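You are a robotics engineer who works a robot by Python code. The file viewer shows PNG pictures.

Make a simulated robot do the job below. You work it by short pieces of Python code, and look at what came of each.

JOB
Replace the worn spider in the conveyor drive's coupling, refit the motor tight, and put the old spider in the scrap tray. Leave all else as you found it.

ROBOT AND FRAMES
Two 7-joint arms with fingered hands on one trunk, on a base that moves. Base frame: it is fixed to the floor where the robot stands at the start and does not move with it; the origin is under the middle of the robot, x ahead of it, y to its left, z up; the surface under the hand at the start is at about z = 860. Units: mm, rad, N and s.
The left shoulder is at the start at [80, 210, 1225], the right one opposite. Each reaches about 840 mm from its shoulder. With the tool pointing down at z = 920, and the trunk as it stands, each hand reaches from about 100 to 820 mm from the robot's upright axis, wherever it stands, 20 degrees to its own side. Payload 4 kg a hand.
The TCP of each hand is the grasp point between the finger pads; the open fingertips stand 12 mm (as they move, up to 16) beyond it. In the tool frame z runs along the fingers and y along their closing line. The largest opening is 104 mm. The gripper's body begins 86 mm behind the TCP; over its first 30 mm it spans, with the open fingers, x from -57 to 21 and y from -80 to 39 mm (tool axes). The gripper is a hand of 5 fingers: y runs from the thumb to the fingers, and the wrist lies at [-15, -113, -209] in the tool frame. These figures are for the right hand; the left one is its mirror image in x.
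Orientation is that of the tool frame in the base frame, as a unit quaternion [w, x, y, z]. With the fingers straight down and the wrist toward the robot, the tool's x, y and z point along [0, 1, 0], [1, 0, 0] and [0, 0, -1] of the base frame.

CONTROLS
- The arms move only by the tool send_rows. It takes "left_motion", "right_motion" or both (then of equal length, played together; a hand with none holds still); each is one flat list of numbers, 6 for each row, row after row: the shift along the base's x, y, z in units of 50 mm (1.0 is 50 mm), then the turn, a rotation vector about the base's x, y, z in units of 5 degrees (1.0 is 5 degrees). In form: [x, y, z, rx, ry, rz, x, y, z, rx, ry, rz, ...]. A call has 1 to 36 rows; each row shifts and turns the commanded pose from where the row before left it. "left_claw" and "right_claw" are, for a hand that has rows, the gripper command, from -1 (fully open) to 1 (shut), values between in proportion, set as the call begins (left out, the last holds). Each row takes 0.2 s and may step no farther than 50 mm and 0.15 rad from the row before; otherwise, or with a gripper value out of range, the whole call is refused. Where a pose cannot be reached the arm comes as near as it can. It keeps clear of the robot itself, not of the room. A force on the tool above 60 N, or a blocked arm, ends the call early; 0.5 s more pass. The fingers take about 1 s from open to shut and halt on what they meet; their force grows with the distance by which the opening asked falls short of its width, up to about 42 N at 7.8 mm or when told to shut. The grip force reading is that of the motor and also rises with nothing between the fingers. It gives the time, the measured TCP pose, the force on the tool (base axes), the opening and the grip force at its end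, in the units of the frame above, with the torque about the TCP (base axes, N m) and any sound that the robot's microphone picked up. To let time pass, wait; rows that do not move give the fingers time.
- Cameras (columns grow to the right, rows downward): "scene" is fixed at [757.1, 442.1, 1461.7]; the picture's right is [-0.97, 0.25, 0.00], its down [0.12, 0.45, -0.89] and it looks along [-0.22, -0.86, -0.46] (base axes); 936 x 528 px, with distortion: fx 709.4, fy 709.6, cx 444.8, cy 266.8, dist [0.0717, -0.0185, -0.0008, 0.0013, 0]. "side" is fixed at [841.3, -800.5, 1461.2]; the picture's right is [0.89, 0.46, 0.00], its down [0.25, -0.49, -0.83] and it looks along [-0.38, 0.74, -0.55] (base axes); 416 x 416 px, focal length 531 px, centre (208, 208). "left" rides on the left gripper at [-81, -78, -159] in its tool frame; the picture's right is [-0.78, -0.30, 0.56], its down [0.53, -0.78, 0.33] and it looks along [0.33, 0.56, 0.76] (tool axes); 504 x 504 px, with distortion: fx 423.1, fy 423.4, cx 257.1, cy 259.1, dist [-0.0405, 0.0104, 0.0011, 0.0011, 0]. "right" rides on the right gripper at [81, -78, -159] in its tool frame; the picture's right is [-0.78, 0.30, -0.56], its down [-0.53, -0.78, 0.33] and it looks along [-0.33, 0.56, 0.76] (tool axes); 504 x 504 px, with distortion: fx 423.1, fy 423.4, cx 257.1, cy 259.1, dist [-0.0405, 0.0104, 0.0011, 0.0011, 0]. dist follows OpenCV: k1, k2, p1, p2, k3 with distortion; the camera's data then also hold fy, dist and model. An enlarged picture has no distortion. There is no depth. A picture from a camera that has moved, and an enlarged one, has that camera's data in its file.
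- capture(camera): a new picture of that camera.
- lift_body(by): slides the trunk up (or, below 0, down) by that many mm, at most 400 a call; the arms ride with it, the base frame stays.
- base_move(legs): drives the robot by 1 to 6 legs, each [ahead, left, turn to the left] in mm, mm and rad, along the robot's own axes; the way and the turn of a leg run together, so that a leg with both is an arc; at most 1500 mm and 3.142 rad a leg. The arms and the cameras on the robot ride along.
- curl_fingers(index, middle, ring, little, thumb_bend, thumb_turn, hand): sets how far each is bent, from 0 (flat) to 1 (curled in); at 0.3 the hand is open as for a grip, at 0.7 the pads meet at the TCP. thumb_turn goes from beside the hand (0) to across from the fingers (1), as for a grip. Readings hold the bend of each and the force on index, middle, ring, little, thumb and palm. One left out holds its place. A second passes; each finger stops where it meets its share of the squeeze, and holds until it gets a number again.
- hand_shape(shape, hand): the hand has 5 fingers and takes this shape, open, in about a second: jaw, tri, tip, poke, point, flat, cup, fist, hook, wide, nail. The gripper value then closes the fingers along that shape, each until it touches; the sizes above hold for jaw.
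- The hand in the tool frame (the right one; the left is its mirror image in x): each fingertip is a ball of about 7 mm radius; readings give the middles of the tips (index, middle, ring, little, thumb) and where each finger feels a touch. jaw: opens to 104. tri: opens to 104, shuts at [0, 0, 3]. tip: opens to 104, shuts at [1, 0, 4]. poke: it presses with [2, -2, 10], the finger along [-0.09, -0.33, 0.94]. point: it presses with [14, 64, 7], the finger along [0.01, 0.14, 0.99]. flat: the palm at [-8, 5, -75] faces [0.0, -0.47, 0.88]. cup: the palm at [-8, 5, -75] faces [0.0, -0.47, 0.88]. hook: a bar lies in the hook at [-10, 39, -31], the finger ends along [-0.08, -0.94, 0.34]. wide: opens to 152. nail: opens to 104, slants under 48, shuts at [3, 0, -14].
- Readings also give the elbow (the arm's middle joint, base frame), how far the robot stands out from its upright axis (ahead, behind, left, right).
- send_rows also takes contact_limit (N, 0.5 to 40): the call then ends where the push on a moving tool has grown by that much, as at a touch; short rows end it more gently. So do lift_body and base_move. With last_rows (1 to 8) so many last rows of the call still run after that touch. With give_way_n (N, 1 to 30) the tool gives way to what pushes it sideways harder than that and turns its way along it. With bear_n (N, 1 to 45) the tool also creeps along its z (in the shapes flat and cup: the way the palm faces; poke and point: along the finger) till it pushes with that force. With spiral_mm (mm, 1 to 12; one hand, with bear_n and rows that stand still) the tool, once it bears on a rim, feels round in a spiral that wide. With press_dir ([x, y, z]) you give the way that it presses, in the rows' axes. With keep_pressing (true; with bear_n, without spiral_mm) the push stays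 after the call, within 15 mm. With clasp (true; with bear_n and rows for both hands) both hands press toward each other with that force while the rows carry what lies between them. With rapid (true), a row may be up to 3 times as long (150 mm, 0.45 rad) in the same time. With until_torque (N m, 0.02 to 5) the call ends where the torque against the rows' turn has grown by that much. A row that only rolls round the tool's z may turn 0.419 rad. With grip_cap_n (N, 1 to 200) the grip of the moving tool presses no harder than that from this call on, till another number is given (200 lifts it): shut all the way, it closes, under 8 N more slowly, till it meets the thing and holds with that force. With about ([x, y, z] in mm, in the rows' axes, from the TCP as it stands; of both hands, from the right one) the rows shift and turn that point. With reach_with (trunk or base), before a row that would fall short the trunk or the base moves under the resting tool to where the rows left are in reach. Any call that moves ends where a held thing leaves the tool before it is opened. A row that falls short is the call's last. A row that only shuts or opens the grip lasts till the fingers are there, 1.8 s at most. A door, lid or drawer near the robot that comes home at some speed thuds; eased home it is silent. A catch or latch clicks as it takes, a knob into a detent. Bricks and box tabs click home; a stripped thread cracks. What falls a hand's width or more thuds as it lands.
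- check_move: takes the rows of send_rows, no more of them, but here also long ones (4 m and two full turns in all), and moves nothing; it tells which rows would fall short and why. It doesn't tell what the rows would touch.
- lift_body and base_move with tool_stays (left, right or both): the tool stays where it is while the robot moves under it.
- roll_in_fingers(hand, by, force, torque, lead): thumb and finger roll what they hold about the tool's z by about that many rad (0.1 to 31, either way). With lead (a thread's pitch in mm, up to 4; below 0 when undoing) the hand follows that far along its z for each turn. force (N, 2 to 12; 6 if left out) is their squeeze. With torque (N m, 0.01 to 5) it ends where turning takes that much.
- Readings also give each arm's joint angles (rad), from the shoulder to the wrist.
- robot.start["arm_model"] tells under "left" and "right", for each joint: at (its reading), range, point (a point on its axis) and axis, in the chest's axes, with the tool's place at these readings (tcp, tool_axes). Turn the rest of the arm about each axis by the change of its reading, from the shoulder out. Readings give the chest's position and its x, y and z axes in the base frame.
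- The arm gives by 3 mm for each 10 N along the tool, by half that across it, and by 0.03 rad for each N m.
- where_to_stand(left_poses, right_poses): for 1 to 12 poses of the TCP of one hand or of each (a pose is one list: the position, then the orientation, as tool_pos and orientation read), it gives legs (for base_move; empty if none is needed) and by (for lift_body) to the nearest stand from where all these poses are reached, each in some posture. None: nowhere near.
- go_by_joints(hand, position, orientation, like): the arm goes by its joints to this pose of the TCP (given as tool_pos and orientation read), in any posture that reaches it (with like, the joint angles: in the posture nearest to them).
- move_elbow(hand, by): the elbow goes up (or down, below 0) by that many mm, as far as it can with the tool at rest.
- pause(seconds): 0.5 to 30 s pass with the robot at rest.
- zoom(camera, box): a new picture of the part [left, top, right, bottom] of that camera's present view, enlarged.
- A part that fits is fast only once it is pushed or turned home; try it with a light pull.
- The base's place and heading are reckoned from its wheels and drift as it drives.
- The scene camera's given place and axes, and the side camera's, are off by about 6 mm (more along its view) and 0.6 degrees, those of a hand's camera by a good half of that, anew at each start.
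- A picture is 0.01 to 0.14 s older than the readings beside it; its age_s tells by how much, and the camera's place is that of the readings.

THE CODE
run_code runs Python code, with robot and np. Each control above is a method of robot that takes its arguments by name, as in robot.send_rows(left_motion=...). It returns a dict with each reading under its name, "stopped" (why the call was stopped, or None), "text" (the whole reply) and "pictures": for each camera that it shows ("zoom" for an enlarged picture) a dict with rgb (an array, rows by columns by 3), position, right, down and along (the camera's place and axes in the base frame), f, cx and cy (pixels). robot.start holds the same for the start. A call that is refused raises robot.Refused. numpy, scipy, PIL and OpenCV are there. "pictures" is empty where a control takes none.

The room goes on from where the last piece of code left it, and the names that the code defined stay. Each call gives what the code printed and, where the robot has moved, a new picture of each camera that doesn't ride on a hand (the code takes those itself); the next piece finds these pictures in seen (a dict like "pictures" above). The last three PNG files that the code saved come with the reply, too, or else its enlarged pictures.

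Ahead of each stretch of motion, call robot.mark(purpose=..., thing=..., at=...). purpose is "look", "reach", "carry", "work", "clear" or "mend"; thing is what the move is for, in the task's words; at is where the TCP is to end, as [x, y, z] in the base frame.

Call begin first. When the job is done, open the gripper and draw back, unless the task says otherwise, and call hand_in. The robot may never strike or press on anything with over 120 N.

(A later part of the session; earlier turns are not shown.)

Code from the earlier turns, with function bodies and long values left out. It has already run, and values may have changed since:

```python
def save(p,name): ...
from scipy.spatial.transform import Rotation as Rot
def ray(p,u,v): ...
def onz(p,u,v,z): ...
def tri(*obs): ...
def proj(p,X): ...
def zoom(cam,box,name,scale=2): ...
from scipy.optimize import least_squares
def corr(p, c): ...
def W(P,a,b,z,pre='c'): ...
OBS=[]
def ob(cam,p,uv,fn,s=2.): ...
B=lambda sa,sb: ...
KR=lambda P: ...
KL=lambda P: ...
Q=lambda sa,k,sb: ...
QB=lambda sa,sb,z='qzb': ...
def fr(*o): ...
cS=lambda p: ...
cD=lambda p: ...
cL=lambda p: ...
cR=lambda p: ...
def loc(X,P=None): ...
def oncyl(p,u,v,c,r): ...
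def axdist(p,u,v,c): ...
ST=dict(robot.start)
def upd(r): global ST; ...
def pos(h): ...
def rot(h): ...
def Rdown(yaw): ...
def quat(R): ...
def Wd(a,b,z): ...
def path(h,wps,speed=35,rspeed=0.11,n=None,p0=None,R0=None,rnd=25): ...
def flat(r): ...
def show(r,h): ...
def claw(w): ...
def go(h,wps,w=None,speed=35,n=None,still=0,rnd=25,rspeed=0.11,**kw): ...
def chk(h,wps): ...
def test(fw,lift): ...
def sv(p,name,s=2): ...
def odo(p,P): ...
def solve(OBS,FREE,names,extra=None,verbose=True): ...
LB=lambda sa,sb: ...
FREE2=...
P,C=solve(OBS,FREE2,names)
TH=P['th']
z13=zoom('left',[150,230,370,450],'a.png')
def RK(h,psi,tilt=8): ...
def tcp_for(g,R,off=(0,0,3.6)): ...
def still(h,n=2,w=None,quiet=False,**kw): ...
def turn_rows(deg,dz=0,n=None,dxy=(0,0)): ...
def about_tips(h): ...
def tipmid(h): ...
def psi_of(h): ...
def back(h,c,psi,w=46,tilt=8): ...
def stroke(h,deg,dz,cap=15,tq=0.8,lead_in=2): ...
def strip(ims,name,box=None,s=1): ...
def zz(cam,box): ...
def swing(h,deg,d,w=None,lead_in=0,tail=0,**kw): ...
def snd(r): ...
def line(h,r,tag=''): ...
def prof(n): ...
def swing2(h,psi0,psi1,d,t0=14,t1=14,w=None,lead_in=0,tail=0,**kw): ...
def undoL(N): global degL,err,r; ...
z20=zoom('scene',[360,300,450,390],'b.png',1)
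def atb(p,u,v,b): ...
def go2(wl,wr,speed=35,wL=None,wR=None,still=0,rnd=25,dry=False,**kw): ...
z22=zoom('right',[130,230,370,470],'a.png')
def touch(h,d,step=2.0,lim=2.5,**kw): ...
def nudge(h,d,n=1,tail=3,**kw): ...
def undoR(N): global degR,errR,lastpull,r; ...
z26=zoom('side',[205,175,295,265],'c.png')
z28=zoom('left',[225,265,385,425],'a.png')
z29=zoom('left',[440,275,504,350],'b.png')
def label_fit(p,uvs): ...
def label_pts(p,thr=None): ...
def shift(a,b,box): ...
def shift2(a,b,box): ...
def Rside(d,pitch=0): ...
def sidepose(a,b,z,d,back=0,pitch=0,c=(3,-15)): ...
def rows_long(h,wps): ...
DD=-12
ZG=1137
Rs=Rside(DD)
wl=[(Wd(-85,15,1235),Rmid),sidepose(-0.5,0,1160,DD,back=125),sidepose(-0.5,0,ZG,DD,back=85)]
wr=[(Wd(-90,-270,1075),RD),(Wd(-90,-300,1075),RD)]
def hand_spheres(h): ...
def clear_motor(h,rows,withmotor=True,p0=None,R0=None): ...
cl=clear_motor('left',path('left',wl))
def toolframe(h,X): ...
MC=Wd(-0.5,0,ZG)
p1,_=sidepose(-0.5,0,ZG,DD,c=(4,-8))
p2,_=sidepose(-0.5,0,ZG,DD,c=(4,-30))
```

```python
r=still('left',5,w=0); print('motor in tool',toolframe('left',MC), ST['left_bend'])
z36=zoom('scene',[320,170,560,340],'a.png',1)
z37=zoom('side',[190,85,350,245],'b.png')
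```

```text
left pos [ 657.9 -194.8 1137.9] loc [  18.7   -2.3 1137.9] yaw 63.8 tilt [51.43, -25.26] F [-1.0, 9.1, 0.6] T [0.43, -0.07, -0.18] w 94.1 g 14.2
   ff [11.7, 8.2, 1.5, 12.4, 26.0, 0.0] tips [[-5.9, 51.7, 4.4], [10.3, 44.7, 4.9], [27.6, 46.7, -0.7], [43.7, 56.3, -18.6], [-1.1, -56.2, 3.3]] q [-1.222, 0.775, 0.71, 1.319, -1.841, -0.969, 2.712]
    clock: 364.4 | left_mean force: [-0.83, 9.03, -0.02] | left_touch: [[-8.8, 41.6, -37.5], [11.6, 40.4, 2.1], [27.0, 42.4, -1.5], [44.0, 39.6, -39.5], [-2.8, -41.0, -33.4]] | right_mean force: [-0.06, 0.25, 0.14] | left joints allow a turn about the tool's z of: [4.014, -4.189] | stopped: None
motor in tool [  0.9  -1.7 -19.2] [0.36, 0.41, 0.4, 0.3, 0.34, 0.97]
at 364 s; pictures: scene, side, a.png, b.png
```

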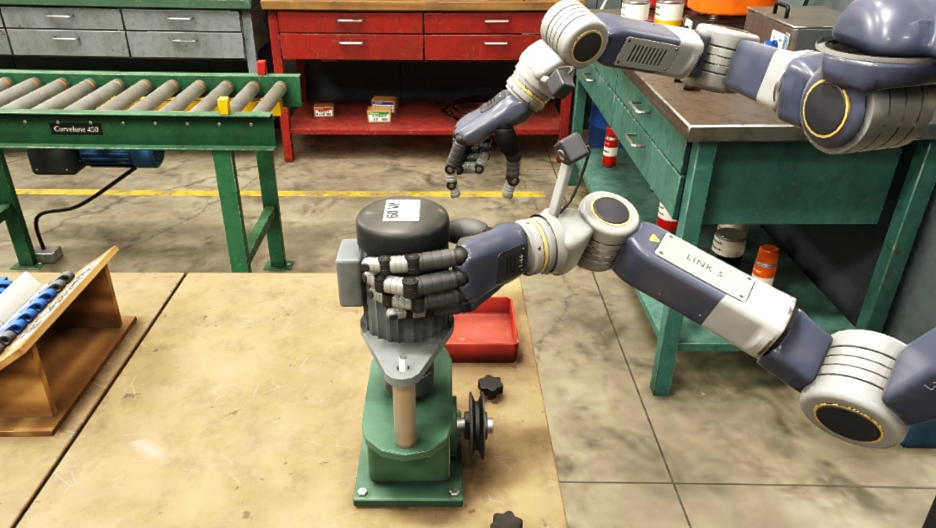

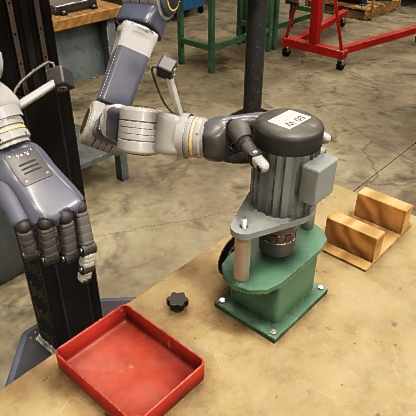

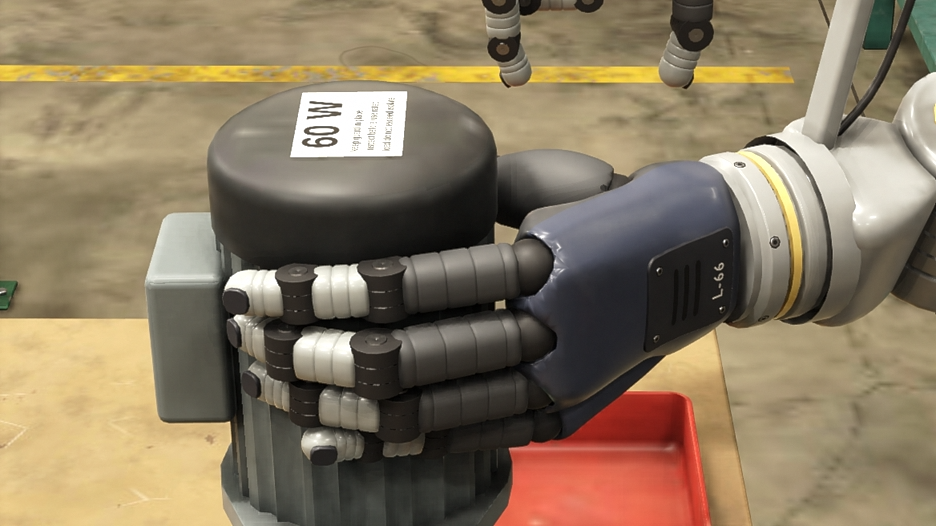

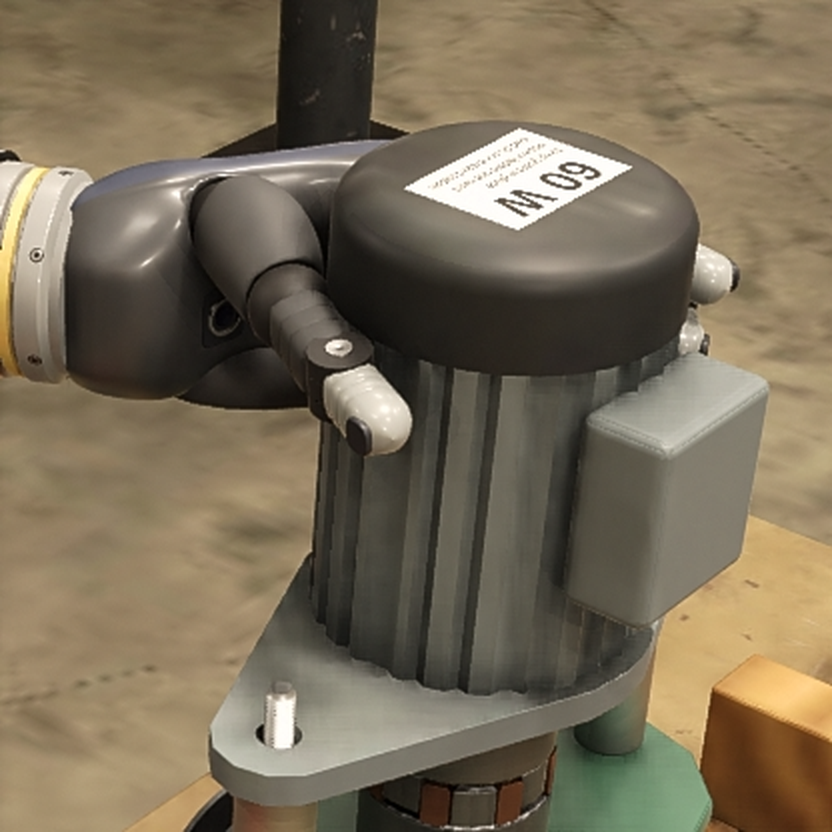

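```python
d=rot('left').apply([0,0.5,-8.5])
rows=np.r_[np.zeros((1,6)),[np.r_[d/100,0,0,0]]*2]
r=upd(robot.send_rows(left_motion=flat(rows),left_claw=1-2*116/152)); show(r,'left'); print('motor in tool',toolframe('left',MC))
r=still('left',6,w=0); print('motor in tool',toolframe('left',MC), ST['left_bend'])
z36=zoom('scene',[320,170,560,340],'a.png',1)
z37=zoom('side',[190,85,350,245],'b.png')
```

```text
left pos [ 649.1 -196.  1138.9] loc [  10.4   -5.6 1138.9] yaw 63.4 tilt [51.24, -25.64] F [0.1, 0.6, 0.9] T [-0.02, -0.02, 0.02] w 115.8 g 0.1
   ff [0.1, 0.0, 0.0, 0.1, 0.0, 0.0] tips [[-5.9, 65.7, -1.4], [10.9, 64.5, 0.9], [27.7, 64.5, -2.7], [42.5, 62.4, -23.0], [-0.3, -65.7, -1.2]] q [-1.244, 0.763, 0.71, 1.351, -1.819, -0.979, 2.709]
    clock: 368.7 | left joints allow a turn about the tool's z of: [4.014, -4.014] | stopped: None
motor in tool [  1.9   3.1 -11.9]
left pos [ 650.  -193.6 1138.9] loc [  10.7   -3.  1138.9] yaw 63.8 tilt [51.39, -25.34] F [0.5, 5.7, 0.3] T [0.12, -0.06, -0.1] w 90.8 g 10.1
   ff [5.2, 3.0, 2.3, 3.4, 8.8, 0.0] tips [[-7.0, 56.0, 3.0], [11.3, 50.4, 3.9], [27.3, 49.9, -0.1], [42.6, 53.6, -17.3], [-1.6, -51.8, 3.8]] q [-1.244, 0.759, 0.71, 1.354, -1.82, -0.981, 2.705]
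    clock: 370.8 | left_mean force: [-0.34, 4.44, 0.07] | left_touch: [[-7.3, 45.8, -18.7], [10.7, 45.3, 3.2], [26.4, 46.4, -3.2], [45.0, 40.3, -31.9], [-2.6, -41.2, -19.4]] | right_mean force: [0.0, -0.11, -0.12] | left joints allow a turn about the tool's z of: [4.014, -4.014] | stopped: None
motor in tool [  1.9   0.7 -11.6] [0.33, 0.37, 0.37, 0.34, 0.35, 0.98]
at 371 s; pictures: scene, side, a.png, b.png
```

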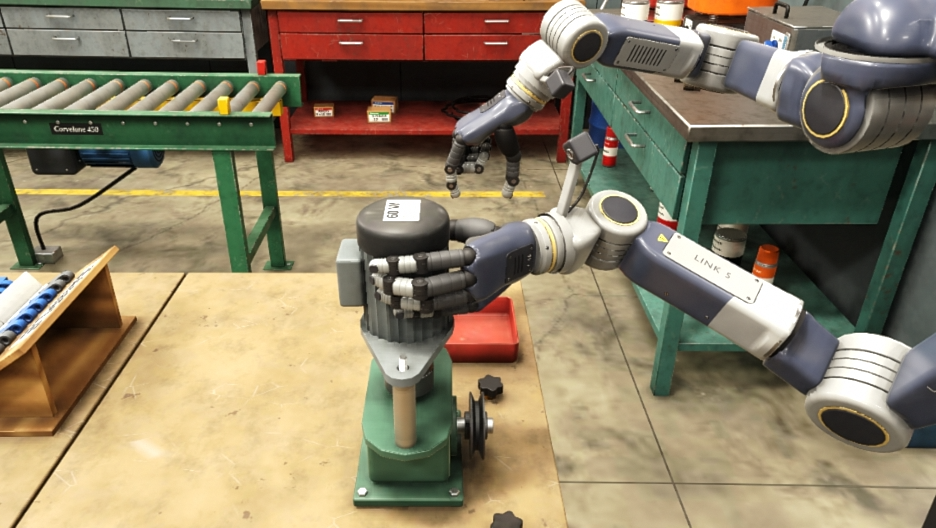

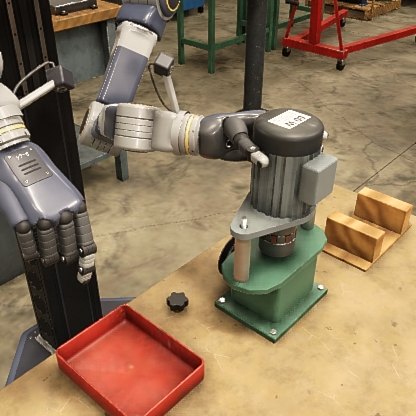

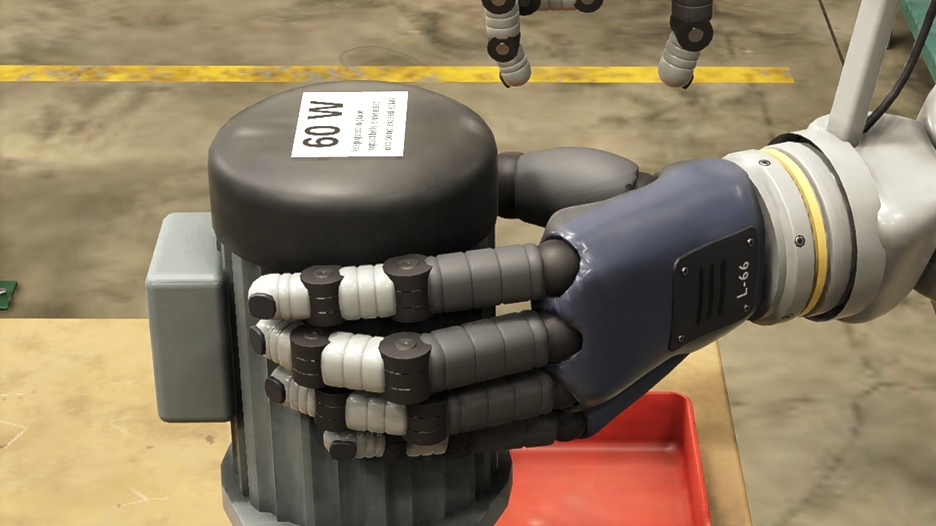

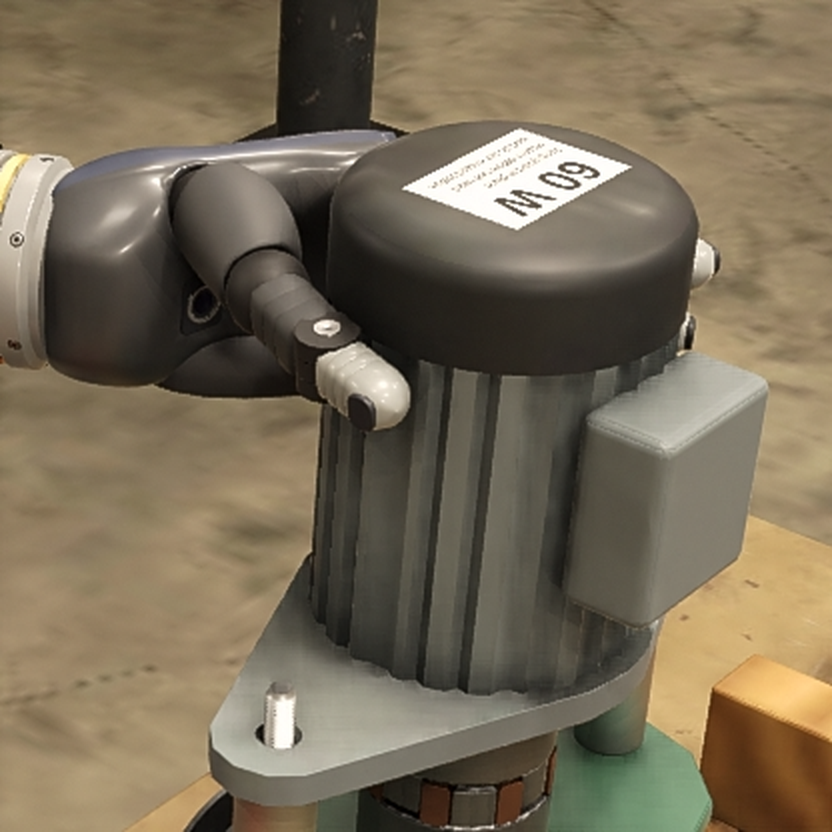

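```python
r=upd(robot.pause(seconds=2)); show(r,'left'); print(ST['left_bend'])
```

```text
left pos [ 649.8 -193.5 1139. ] loc [  10.5   -3.  1139. ] yaw 63.8 tilt [51.42, -25.26] F [-0.5, 5.2, 0.7] T [0.04, 0.03, 0.14] w 88.8 g 26.2
   ff [16.6, 7.7, 3.6, 3.6, 26.3, 0.1] tips [[-6.4, 55.9, 3.4], [10.8, 47.8, 4.0], [27.0, 50.1, 0.2], [43.8, 56.4, -17.6], [-0.1, -46.8, 3.5]] q [-1.243, 0.761, 0.71, 1.353, -1.82, -0.984, 2.71]
    clock: 372.8 | left_mean force: [-0.85, 4.95, 0.0] | left_touch: [[-7.2, 45.7, -20.1], [11.0, 44.0, 3.1], [27.7, 46.9, -2.3], [44.2, 41.2, -30.8], [-1.0, -42.1, -17.8]] | right_mean force: [0.16, 0.11, -0.08] | stopped: None
[0.33, 0.38, 0.37, 0.32, 0.36, 0.98]
at 373 s; pictures: scene, side
```

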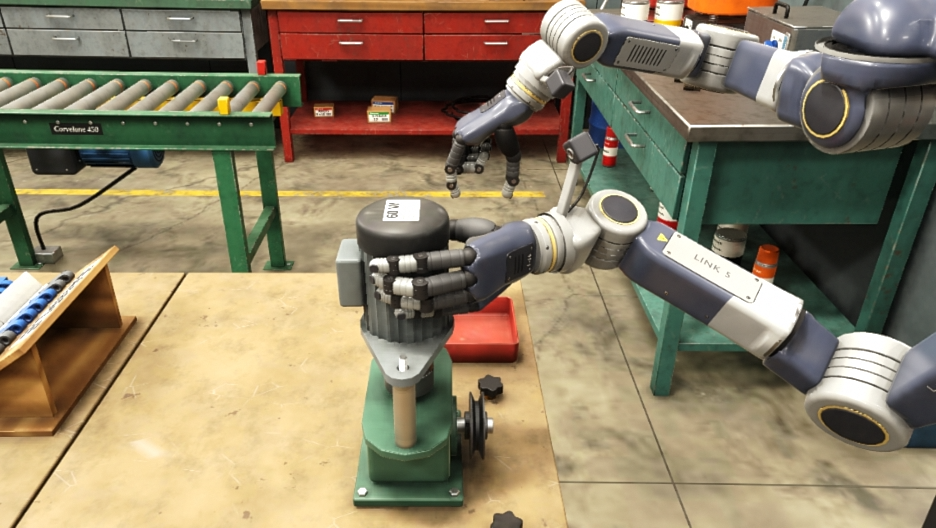

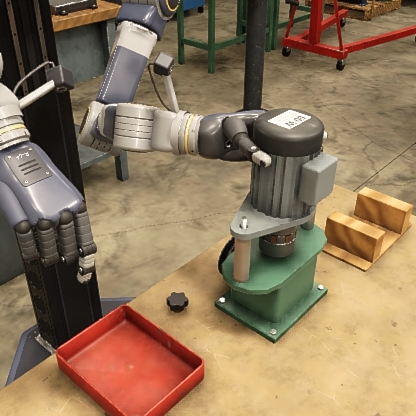

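```python
r=upd(robot.pause(seconds=2.5)); show(r,'left'); print(ST['left_bend'])
```

```text
left pos [ 649.8 -193.3 1139. ] loc [  10.4   -2.8 1139. ] yaw 64.1 tilt [51.54, -25.04] F [-1.7, 5.6, 0.0] T [0.07, -0.08, 0.17] w 88.7 g 42.4
   ff [30.1, 12.6, 7.0, 5.4, 49.6, 0.1] tips [[-6.4, 55.9, 3.4], [11.1, 48.3, 4.8], [27.2, 49.2, 0.8], [43.1, 53.7, -17.1], [-1.0, -46.8, 3.7]] q [-1.243, 0.761, 0.709, 1.349, -1.826, -0.988, 2.71]
    clock: 375.3 | left_mean force: [-1.2, 5.23, -0.06] | left_touch: [[-6.1, 44.4, -20.4], [10.9, 44.3, 3.0], [27.0, 46.1, -2.1], [43.7, 40.4, -31.3], [-1.3, -42.3, -15.6]] | right_mean force: [0.17, 0.13, -0.06] | stopped: None
[0.33, 0.38, 0.38, 0.33, 0.37, 0.98]
at 375 s; pictures: scene, side
```

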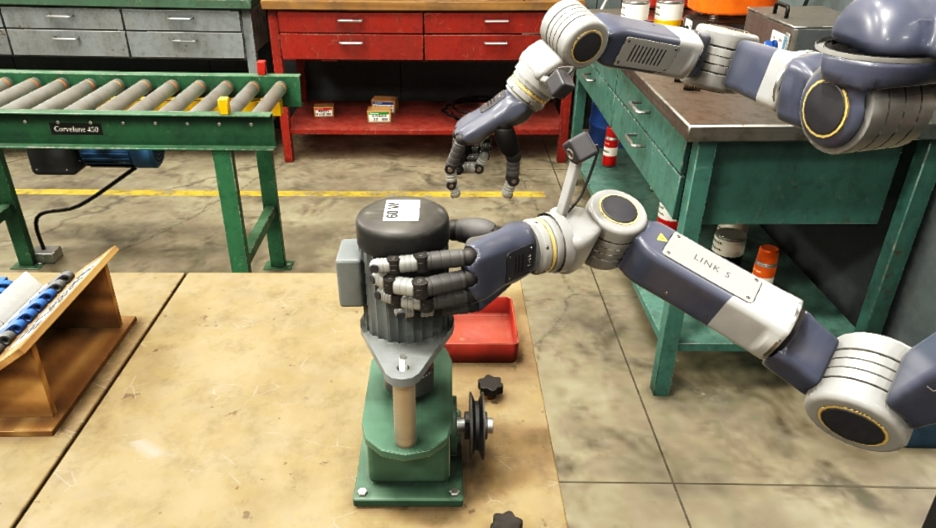

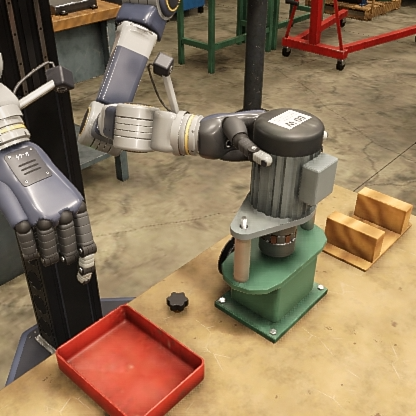

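```python
BOXM=[300,170,504,374]
g0=zoom('left',BOXM,'c.png')
gripM=dict(pos=pos('left'),R=rot('left'))
robot.mark(purpose='carry',thing='motor',at=list(map(float,pos('left')+Wd(30,262,-127)-Wd(0,0,0))))
r=go('left',[(pos('left')+rot('left').apply([0,1.5,0])+[0,0,10],None)],speed=2.5,still=2)
g1=zoom('left',BOXM,'b.png')
z35=zoom('side',[200,100,360,300],'a.png')
```

```text
left pos [ 651.8 -192.7 1140.3] loc [  12.2   -1.7 1140.3] yaw 64.2 tilt [51.57, -24.97] F [-1.4, 1.9, -14.2] T [-0.27, -0.09, 0.24] w 88.4 g 42.3
   ff [30.5, 11.6, 6.7, 6.0, 50.3, 0.1] tips [[-5.6, 54.7, 4.3], [12.2, 48.4, 5.6], [27.6, 48.7, 1.6], [43.1, 53.7, -17.1], [0.5, -46.9, 4.3]] q [-1.244, 0.768, 0.709, 1.36, -1.81, -0.993, 2.693]
    clock: 377.1 | left_mean force: [-2.45, 2.16, -14.64] | left_touch: [[-7.4, 44.1, -19.9], [11.3, 44.2, 3.6], [27.9, 45.4, -1.5], [44.9, 41.1, -30.8], [-0.3, -42.9, -17.2]] | right_mean force: [-0.2, -0.51, -0.19] | left joints allow a turn about the tool's z of: [3.84, -4.014] | stopped: None
at 377 s; pictures: scene, side, c.png, b.png, a.png
```

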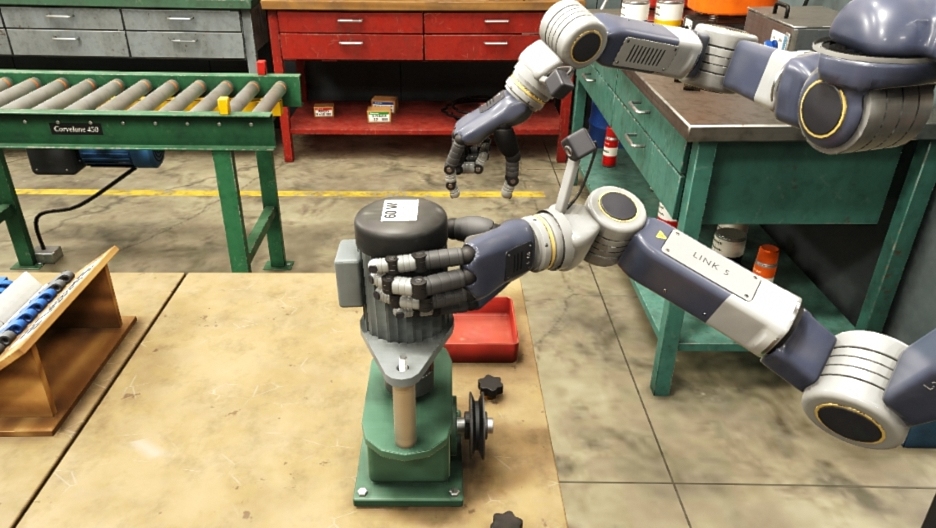

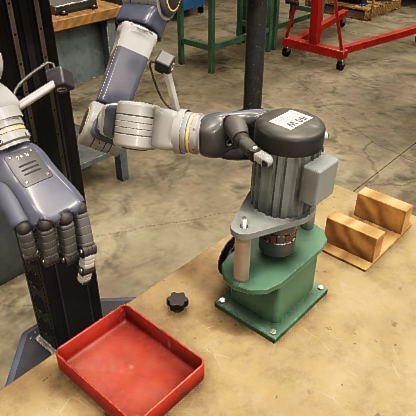

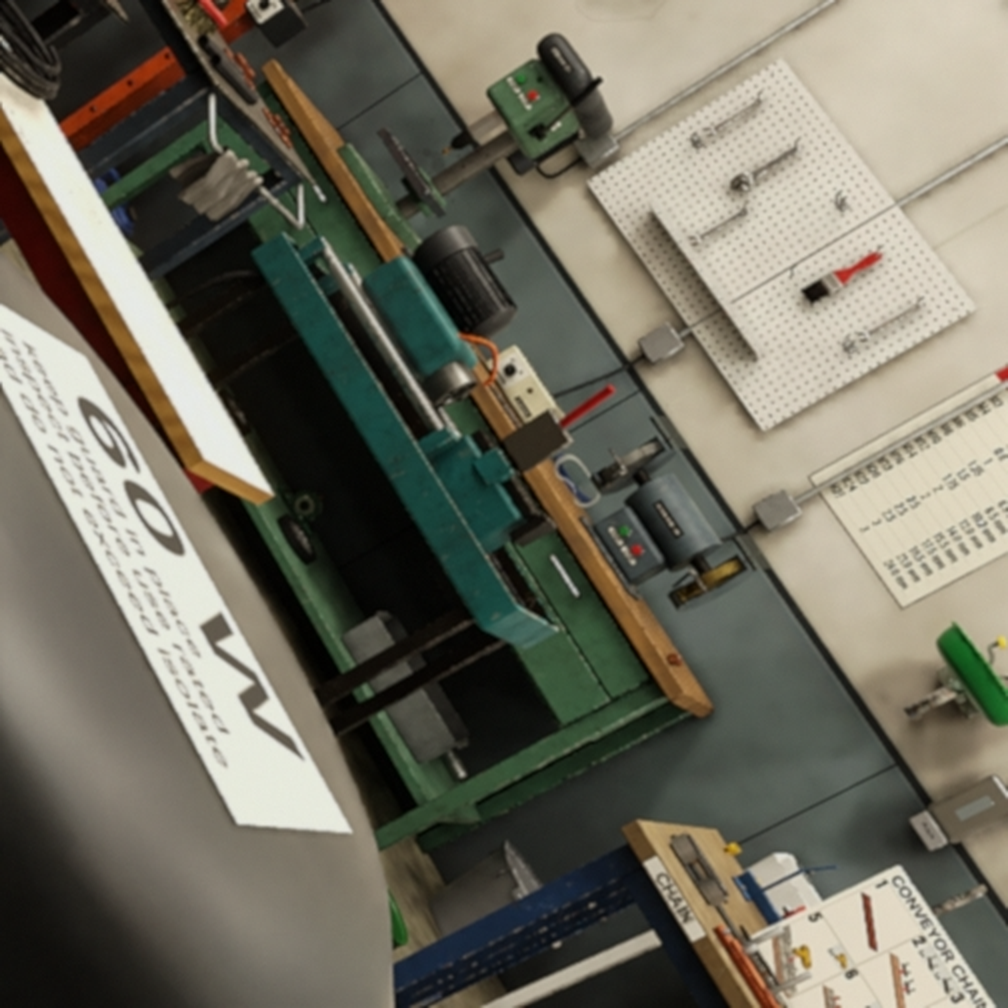

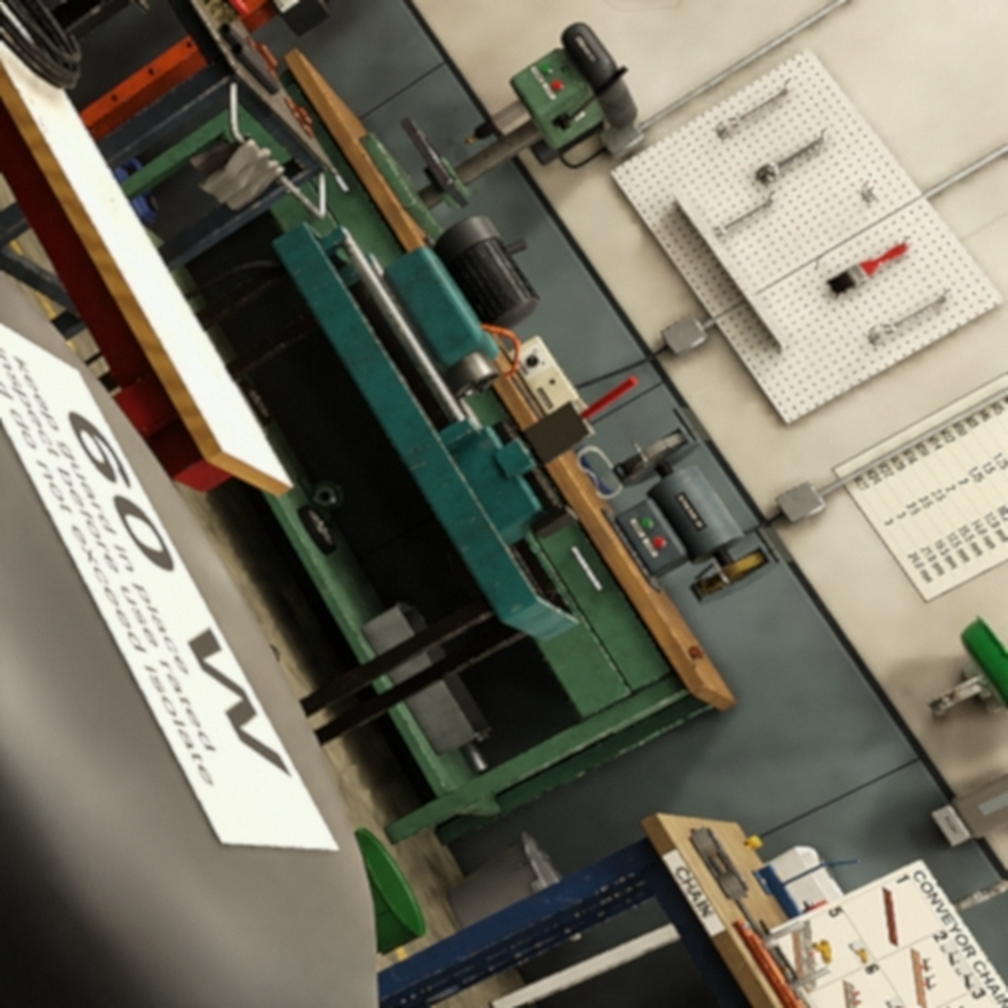

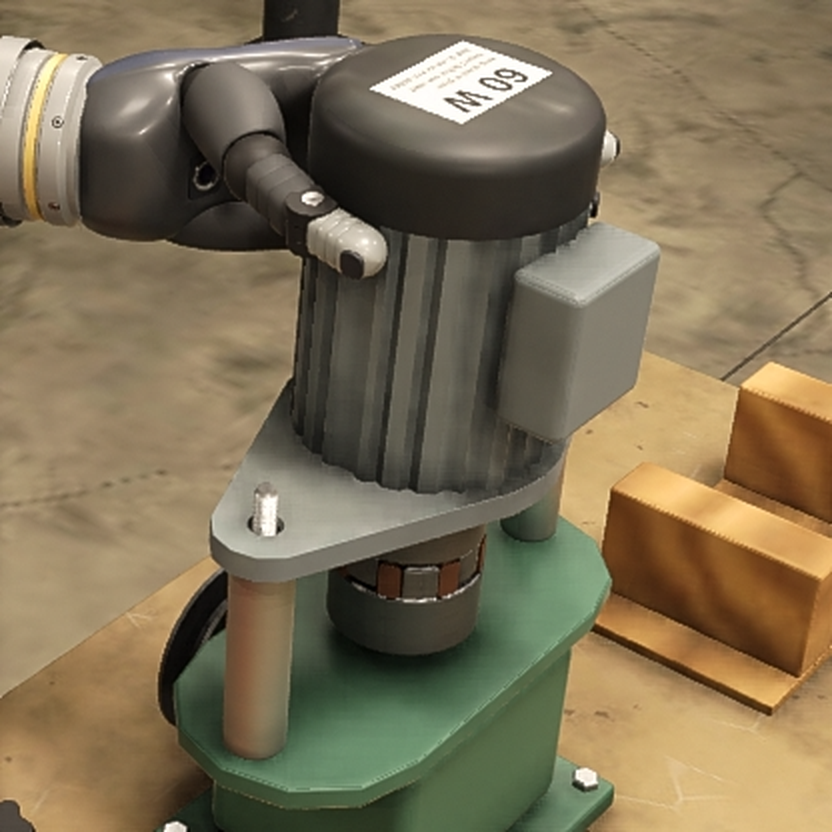

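```python
Aax=np.array([np.cos(TH),np.sin(TH),0]); Bax=np.array([-np.sin(TH),np.cos(TH),0]); Zax=np.array([0,0,1.])
def rel(h,d=(0,0,0),rv=(0,0,0),n=4,tail=0,about=None,**kw):
    """d in (a,b,z) mm, rv in degrees about (a,b,z)"""
    M=np.stack([Aax,Bax,Zax],1); d=M@np.array(d,float); rv=M@np.array(rv,float)
    rows=np.array([np.r_[d*k/50,rv*k/5] for k in prof(n)]); rows=np.r_[rows,np.zeros((tail,6))]
    if about is not None: kw['about']=[float(v) for v in np.array(about)-pos(h)]
    r=upd(robot.send_rows(**{h+'_motion':flat(rows)},**kw)); show(r,h); return r
r=rel('left',(0,0,14),(0,-1.8,0),n=7,tail=2,about=Wd(0,0,1050))
g2=zoom('left',BOXM,'b.png')
z35=zoom('side',[200,100,360,300],'a.png')
z36=zoom('scene',[300,180,520,420],'c.png',1)
```

```text
left pos [ 649.1 -193.8 1159.4] loc [   9.9   -3.5 1159.4] yaw 63.8 tilt [51.38, -25.31] F [0.6, -0.1, -25.2] T [-0.09, -0.24, 0.15] w 87.6 g 42.2
   ff [31.6, 11.1, 6.1, 12.5, 52.9, 0.0] tips [[-1.9, 53.3, 4.9], [12.8, 48.8, 4.3], [28.4, 49.7, 0.1], [44.5, 56.9, -17.7], [4.9, -47.2, 3.0]] q [-1.243, 0.777, 0.686, 1.382, -1.82, -0.986, 2.683]
    clock: 379.0 | left_mean force: [0.82, 0.45, -25.91] | left_touch: [[-3.5, 43.8, -18.9], [12.9, 44.9, 3.4], [28.5, 45.6, -2.2], [44.6, 41.8, -31.9], [2.7, -41.6, -17.1]] | right_mean force: [-0.24, -0.13, -0.18] | left joints allow a turn about the tool's z of: [4.014, -3.84] | stopped: None
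at 379 s; pictures: scene, side, b.png, a.png, c.png
```

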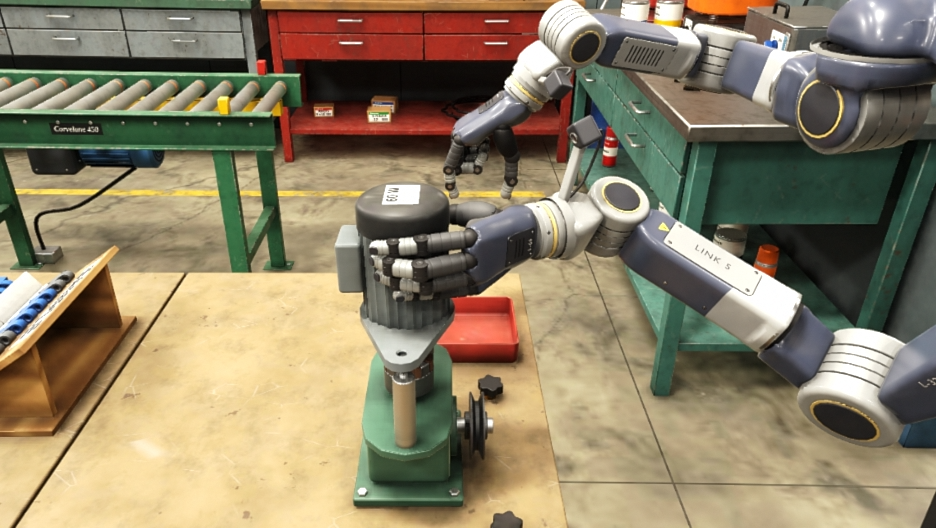

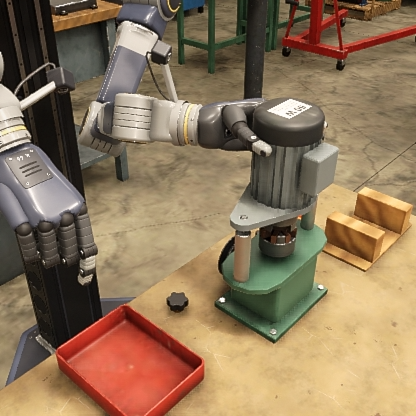

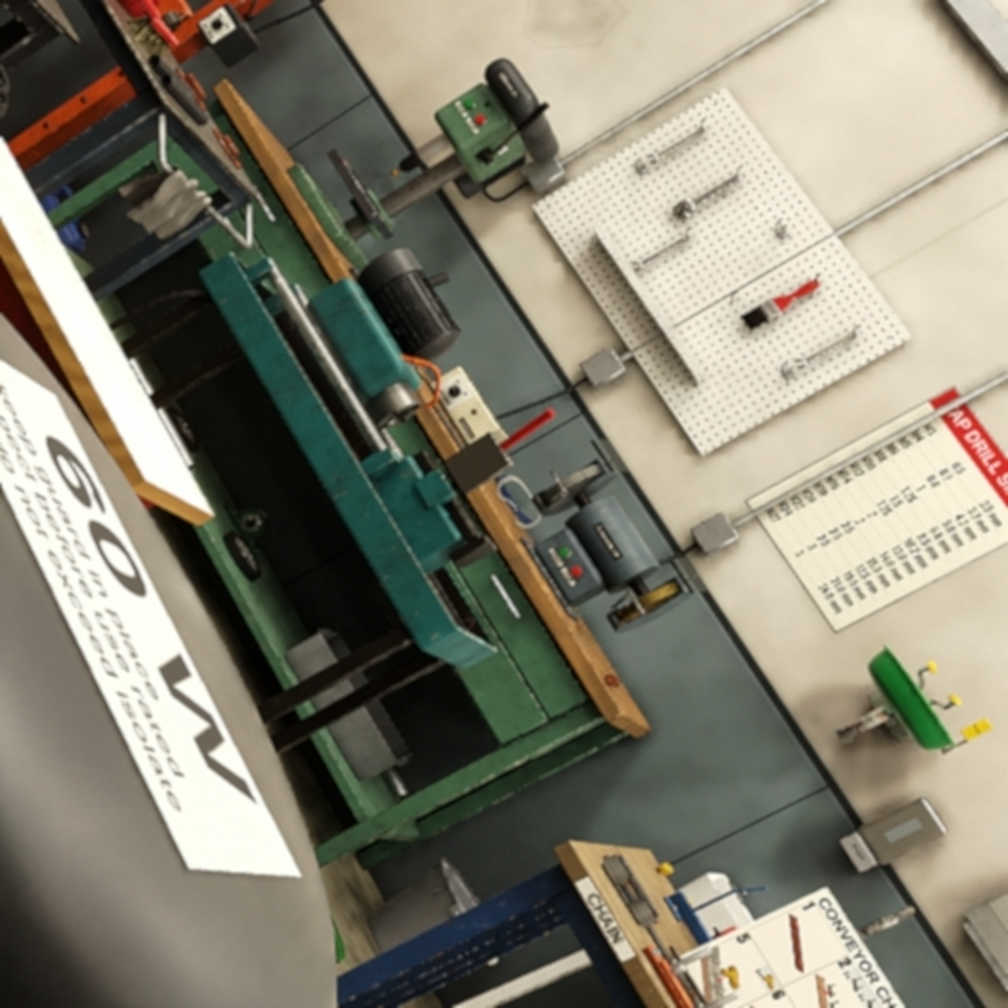

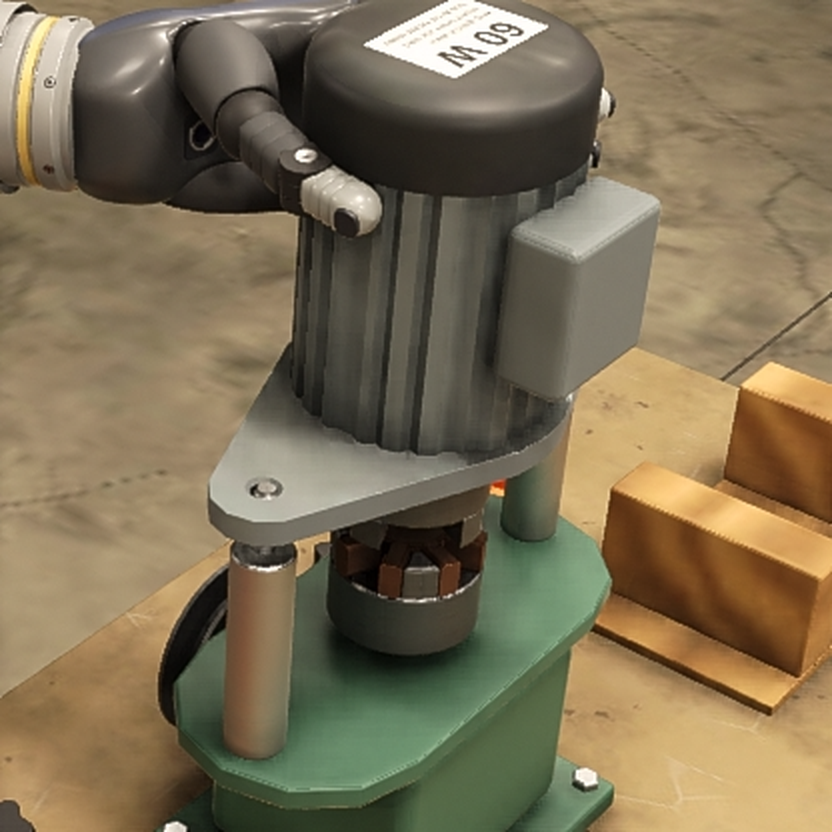

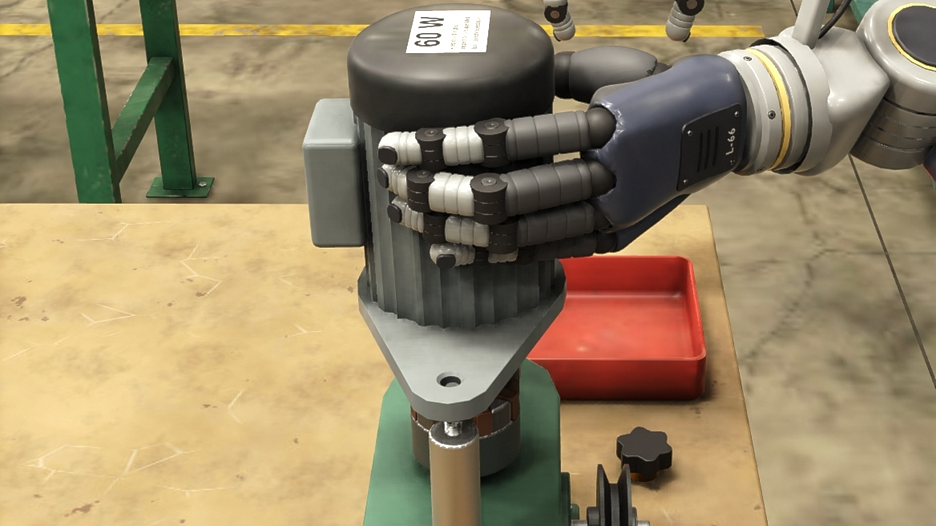

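```python
TB=(120,640,260,830)
r=nudge('left',[0,0,5],n=1,tail=0)
g3=zoom('left',BOXM,'b.png'); print(shift2(g2,g3,TB))
r=upd(robot.pause(seconds=1.5)); show(r,'left')
g4=zoom('left',BOXM,'b.png'); print(shift2(g2,g4,TB))
z35=zoom('side',[200,90,360,290],'a.png')
z36=zoom('scene',[300,170,520,410],'c.png',1)
```

```text
t 379.6 psi 78.2 tcp [ 650.6 -195.1 1165.5] mid [ 655.6 -193.9 1163.8] w 87.6 Fm [0.8, 1.0, -26.0] Tz 0.04 ff 31.2 53.1  
(-0.1, 1.9)
left pos [ 650.8 -195.  1165.3] loc [  11.8   -4.2 1165.3] yaw 63.8 tilt [51.37, -25.33] F [1.1, 0.3, -25.4] T [-0.09, -0.23, 0.05] w 87.6 g 42.4
   ff [31.2, 11.1, 6.1, 12.5, 53.1, 0.1] tips [[-1.9, 53.3, 4.9], [12.8, 48.8, 4.3], [28.4, 49.7, 0.1], [44.5, 56.9, -17.7], [5.5, -46.8, 2.9]] q [-1.239, 0.785, 0.684, 1.388, -1.815, -0.983, 2.667]
    clock: 381.1 | left_mean force: [0.89, 0.47, -25.09] | left_touch: [[-4.7, 44.2, -18.9], [12.7, 45.4, 2.4], [27.8, 46.0, -1.8], [45.1, 42.2, -32.5], [3.1, -41.8, -17.3]] | right_mean force: [0.01, 0.11, 0.05] | stopped: None
(-0.0, 1.0)
at 381 s; pictures: scene, side, b.png, a.png, c.png
```

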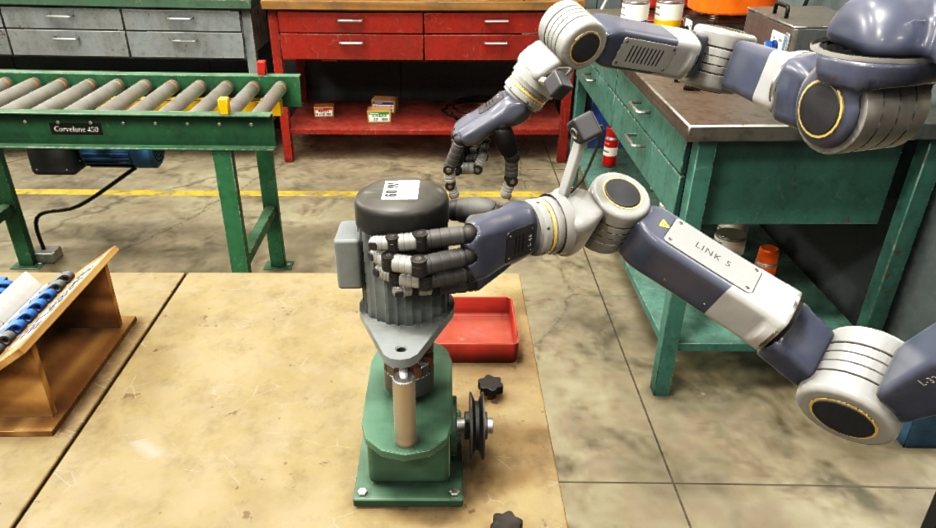

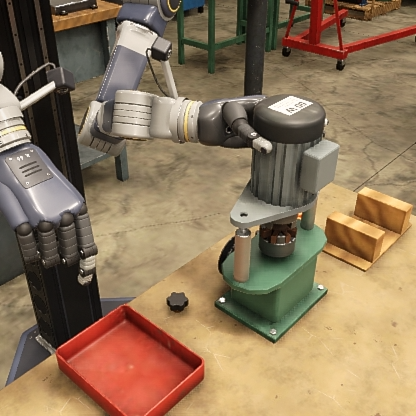

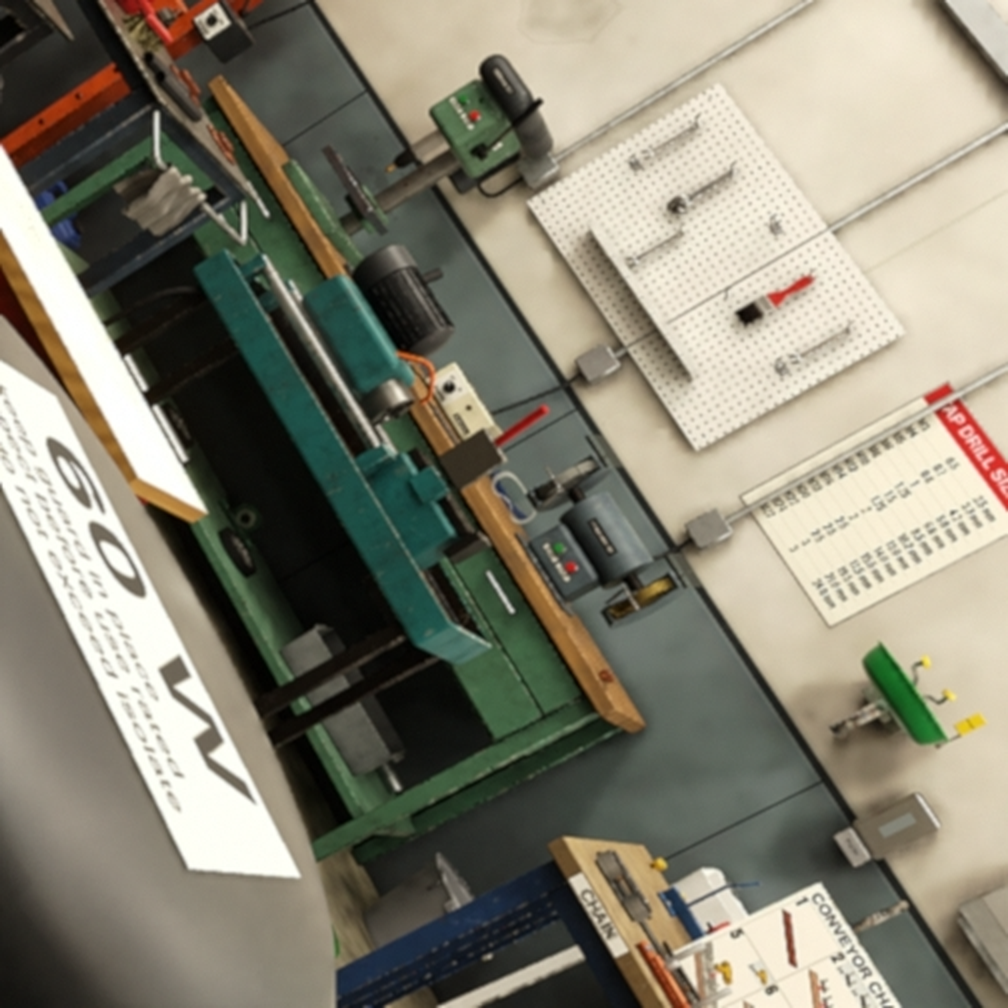

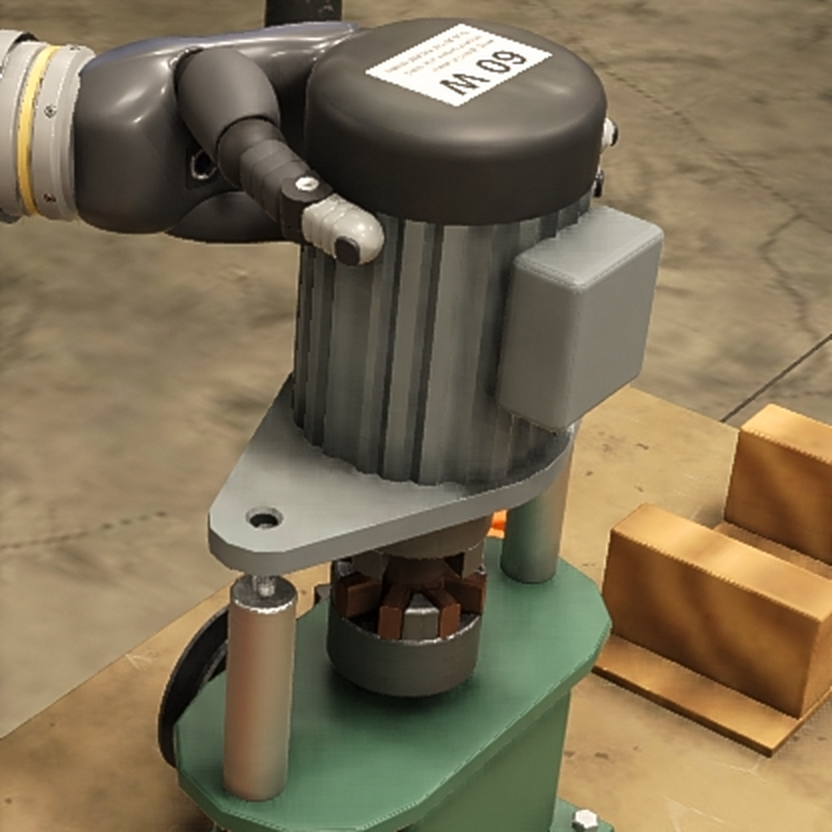

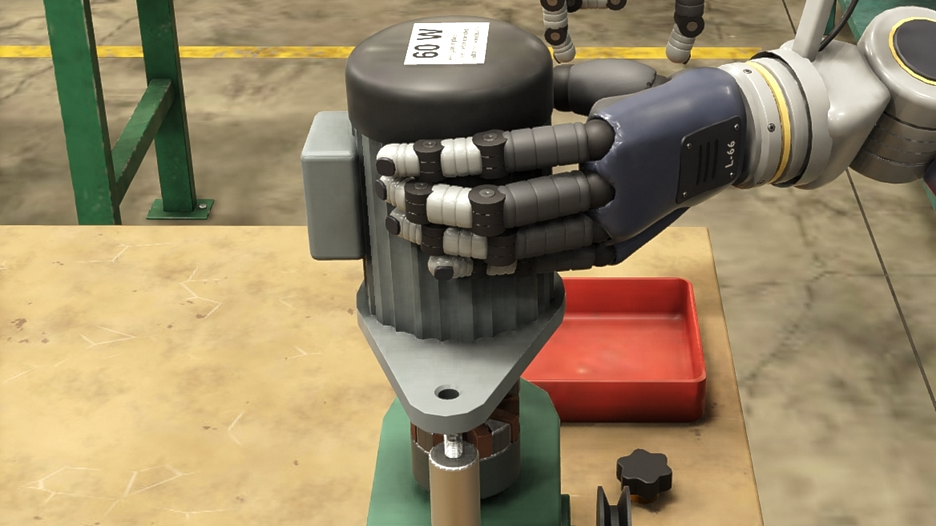

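```python
names=dict(P); names.update(zf=1055.4,zs=1069,la2=0)
names.pop('la2')
HO=lambda s:(lambda P:W(P,0,s*P['kb'],P['zf'])); SD_=lambda s:(lambda P:W(P,0,s*P['kb'],P['zs']))
ob('S',z20,(458,400),HO(1),2);ob('S',z20,(456,328),SD_(1),2)
ob('D',z26,(357,472),HO(-1),2);ob('D',z26,(362,390),SD_(-1),2)
ob('L',z29,(698,617),HO(-1),12);ob('L',z29,(655,551),SD_(-1),12)
for (sa,sb),uv in zip([(1,1),(1,-1),(-1,-1),(-1,1)],[(132,476),(599,188),(771,563),(249,846)]): ob('L',z28,uv,LB(sa,sb),5)
ob('L',z13,(494,488),KL,8); ob('R',z22,(382.5,510.5),KR,6)
P1,C1=solve(OBS,FREE2,names)
P,C=P1,C1
HT=P['ztop']-P['zf']
MP=dict(lpp=(P['la'],P['lb'],HT),lpm=(P['la'],-P['lb'],HT),lmm=(-P['la'],-P['lb'],HT),lmp=(-P['la'],P['lb'],HT),hL=(0,P['kb'],0),hR=(0,-P['kb'],0))
def motor_fit(obs):
    def f(x):
        R=Rot.from_euler('z',P['th'])*Rot.from_rotvec(np.radians(x[3:])); c=Wd(*x[:3])
        return np.concatenate([proj(p,c+R.apply(MP[k]))[0]-np.array(uv) for p,k,uv in obs])
    s=least_squares(f,[0,0,1070,0,0,0]); print('flange centre (a,b,z)',s.x[:3],'rot about a,b,z',np.round(s.x[3:],2).tolist(),'rms',np.sqrt(np.mean(s.fun**2)).round(2)); return s.x
d_,s_=cD(z35),cS(z36)
xm=motor_fit([(d_,'lmm',(365,72)),(d_,'lpm',(455,106)),(d_,'lpp',(553,56)),(d_,'lmp',(464,24)),(d_,'hR',(264,518)),(s_,'hL',(447,393)),(s_,'lpm',(412,22)),(s_,'lmm',(490,22)),(s_,'lmp',(484,64)),(s_,'lpp',(404,65))])
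overM=dict(pos=pos('left'),R=rot('left'),x=xm)
p0=pos('left'); up=p0+[0,0,66]; HOLD=up+25*Aax+325*Bax
chk('left',[(up,None),(HOLD,None)])
```

```text
{'cx': (640.7, 1.9), 'cy': (-186.7, 1.7), 'th': (-0.258, 0.002), 'zt': (860.3, 1.7), 'la': (17.1, 0.1), 'lb': (25.1, 0.1), 'ztop': (1181.3, 1.4), 'ba': (50.2, 0.3), 'bb': (66.2, 0.4), 'zb': (875.9, 1.7), 'kb': (85.1, 0.2), 'zk': (1076.0, 1.4), 'qx': (736.4, 2.0), 'qy': (58.9, 2.0), 'qth': (-0.2587, 0.003), 'qa': (49.6, 0.2), 'qb1': (42.6, 0.3), 'qb2': (71.5, 0.3), 'qz': (918.5, 1.7), 'qB': (94.5, 0.4), 'qzb': (864.2, 1.8), 'qA': (49.8, 0.3), 'ox': (1.6, 0.7), 'oy': (3.2, 1.3), 'oth': (-0.0066, 0.002), 'zf': (1054.2, 1.5), 'zs': (1068.5, 1.5)}
S [-8.  -0.5  0.5] [-0.66, 0.34, 0.06]
D [-4.5 -1.9 -4.9] [0.07, 0.26, -0.04]
L [-1.5  1.4  1.2] [0.03, -0.23, 0.18]
R [-0.1 -0.5  2.3] [-0.04, -0.09, -0.05]
big res [(25, -1.3), (38, 1.2), (40, 1.8), (47, 1.3), (58, -1.9), (72, -2.0), (73, -1.7), (85, 1.6), (85, -1.3)] nobs 60
flange centre (a,b,z) [   0.7   -1.  1074.4] rot about a,b,z [1.05, 1.18, -1.07] rms 1.01
every row is in reach
left fingertips at the last pose, as now bent (base frame): [[778.0, 161.0, 1236.0], [777.0, 157.0, 1221.0], [774.0, 159.0, 1206.0], [761.0, 173.0, 1189.0], [733.0, 71.0, 1227.0]]
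at 381 s; pictures: scene, side
```

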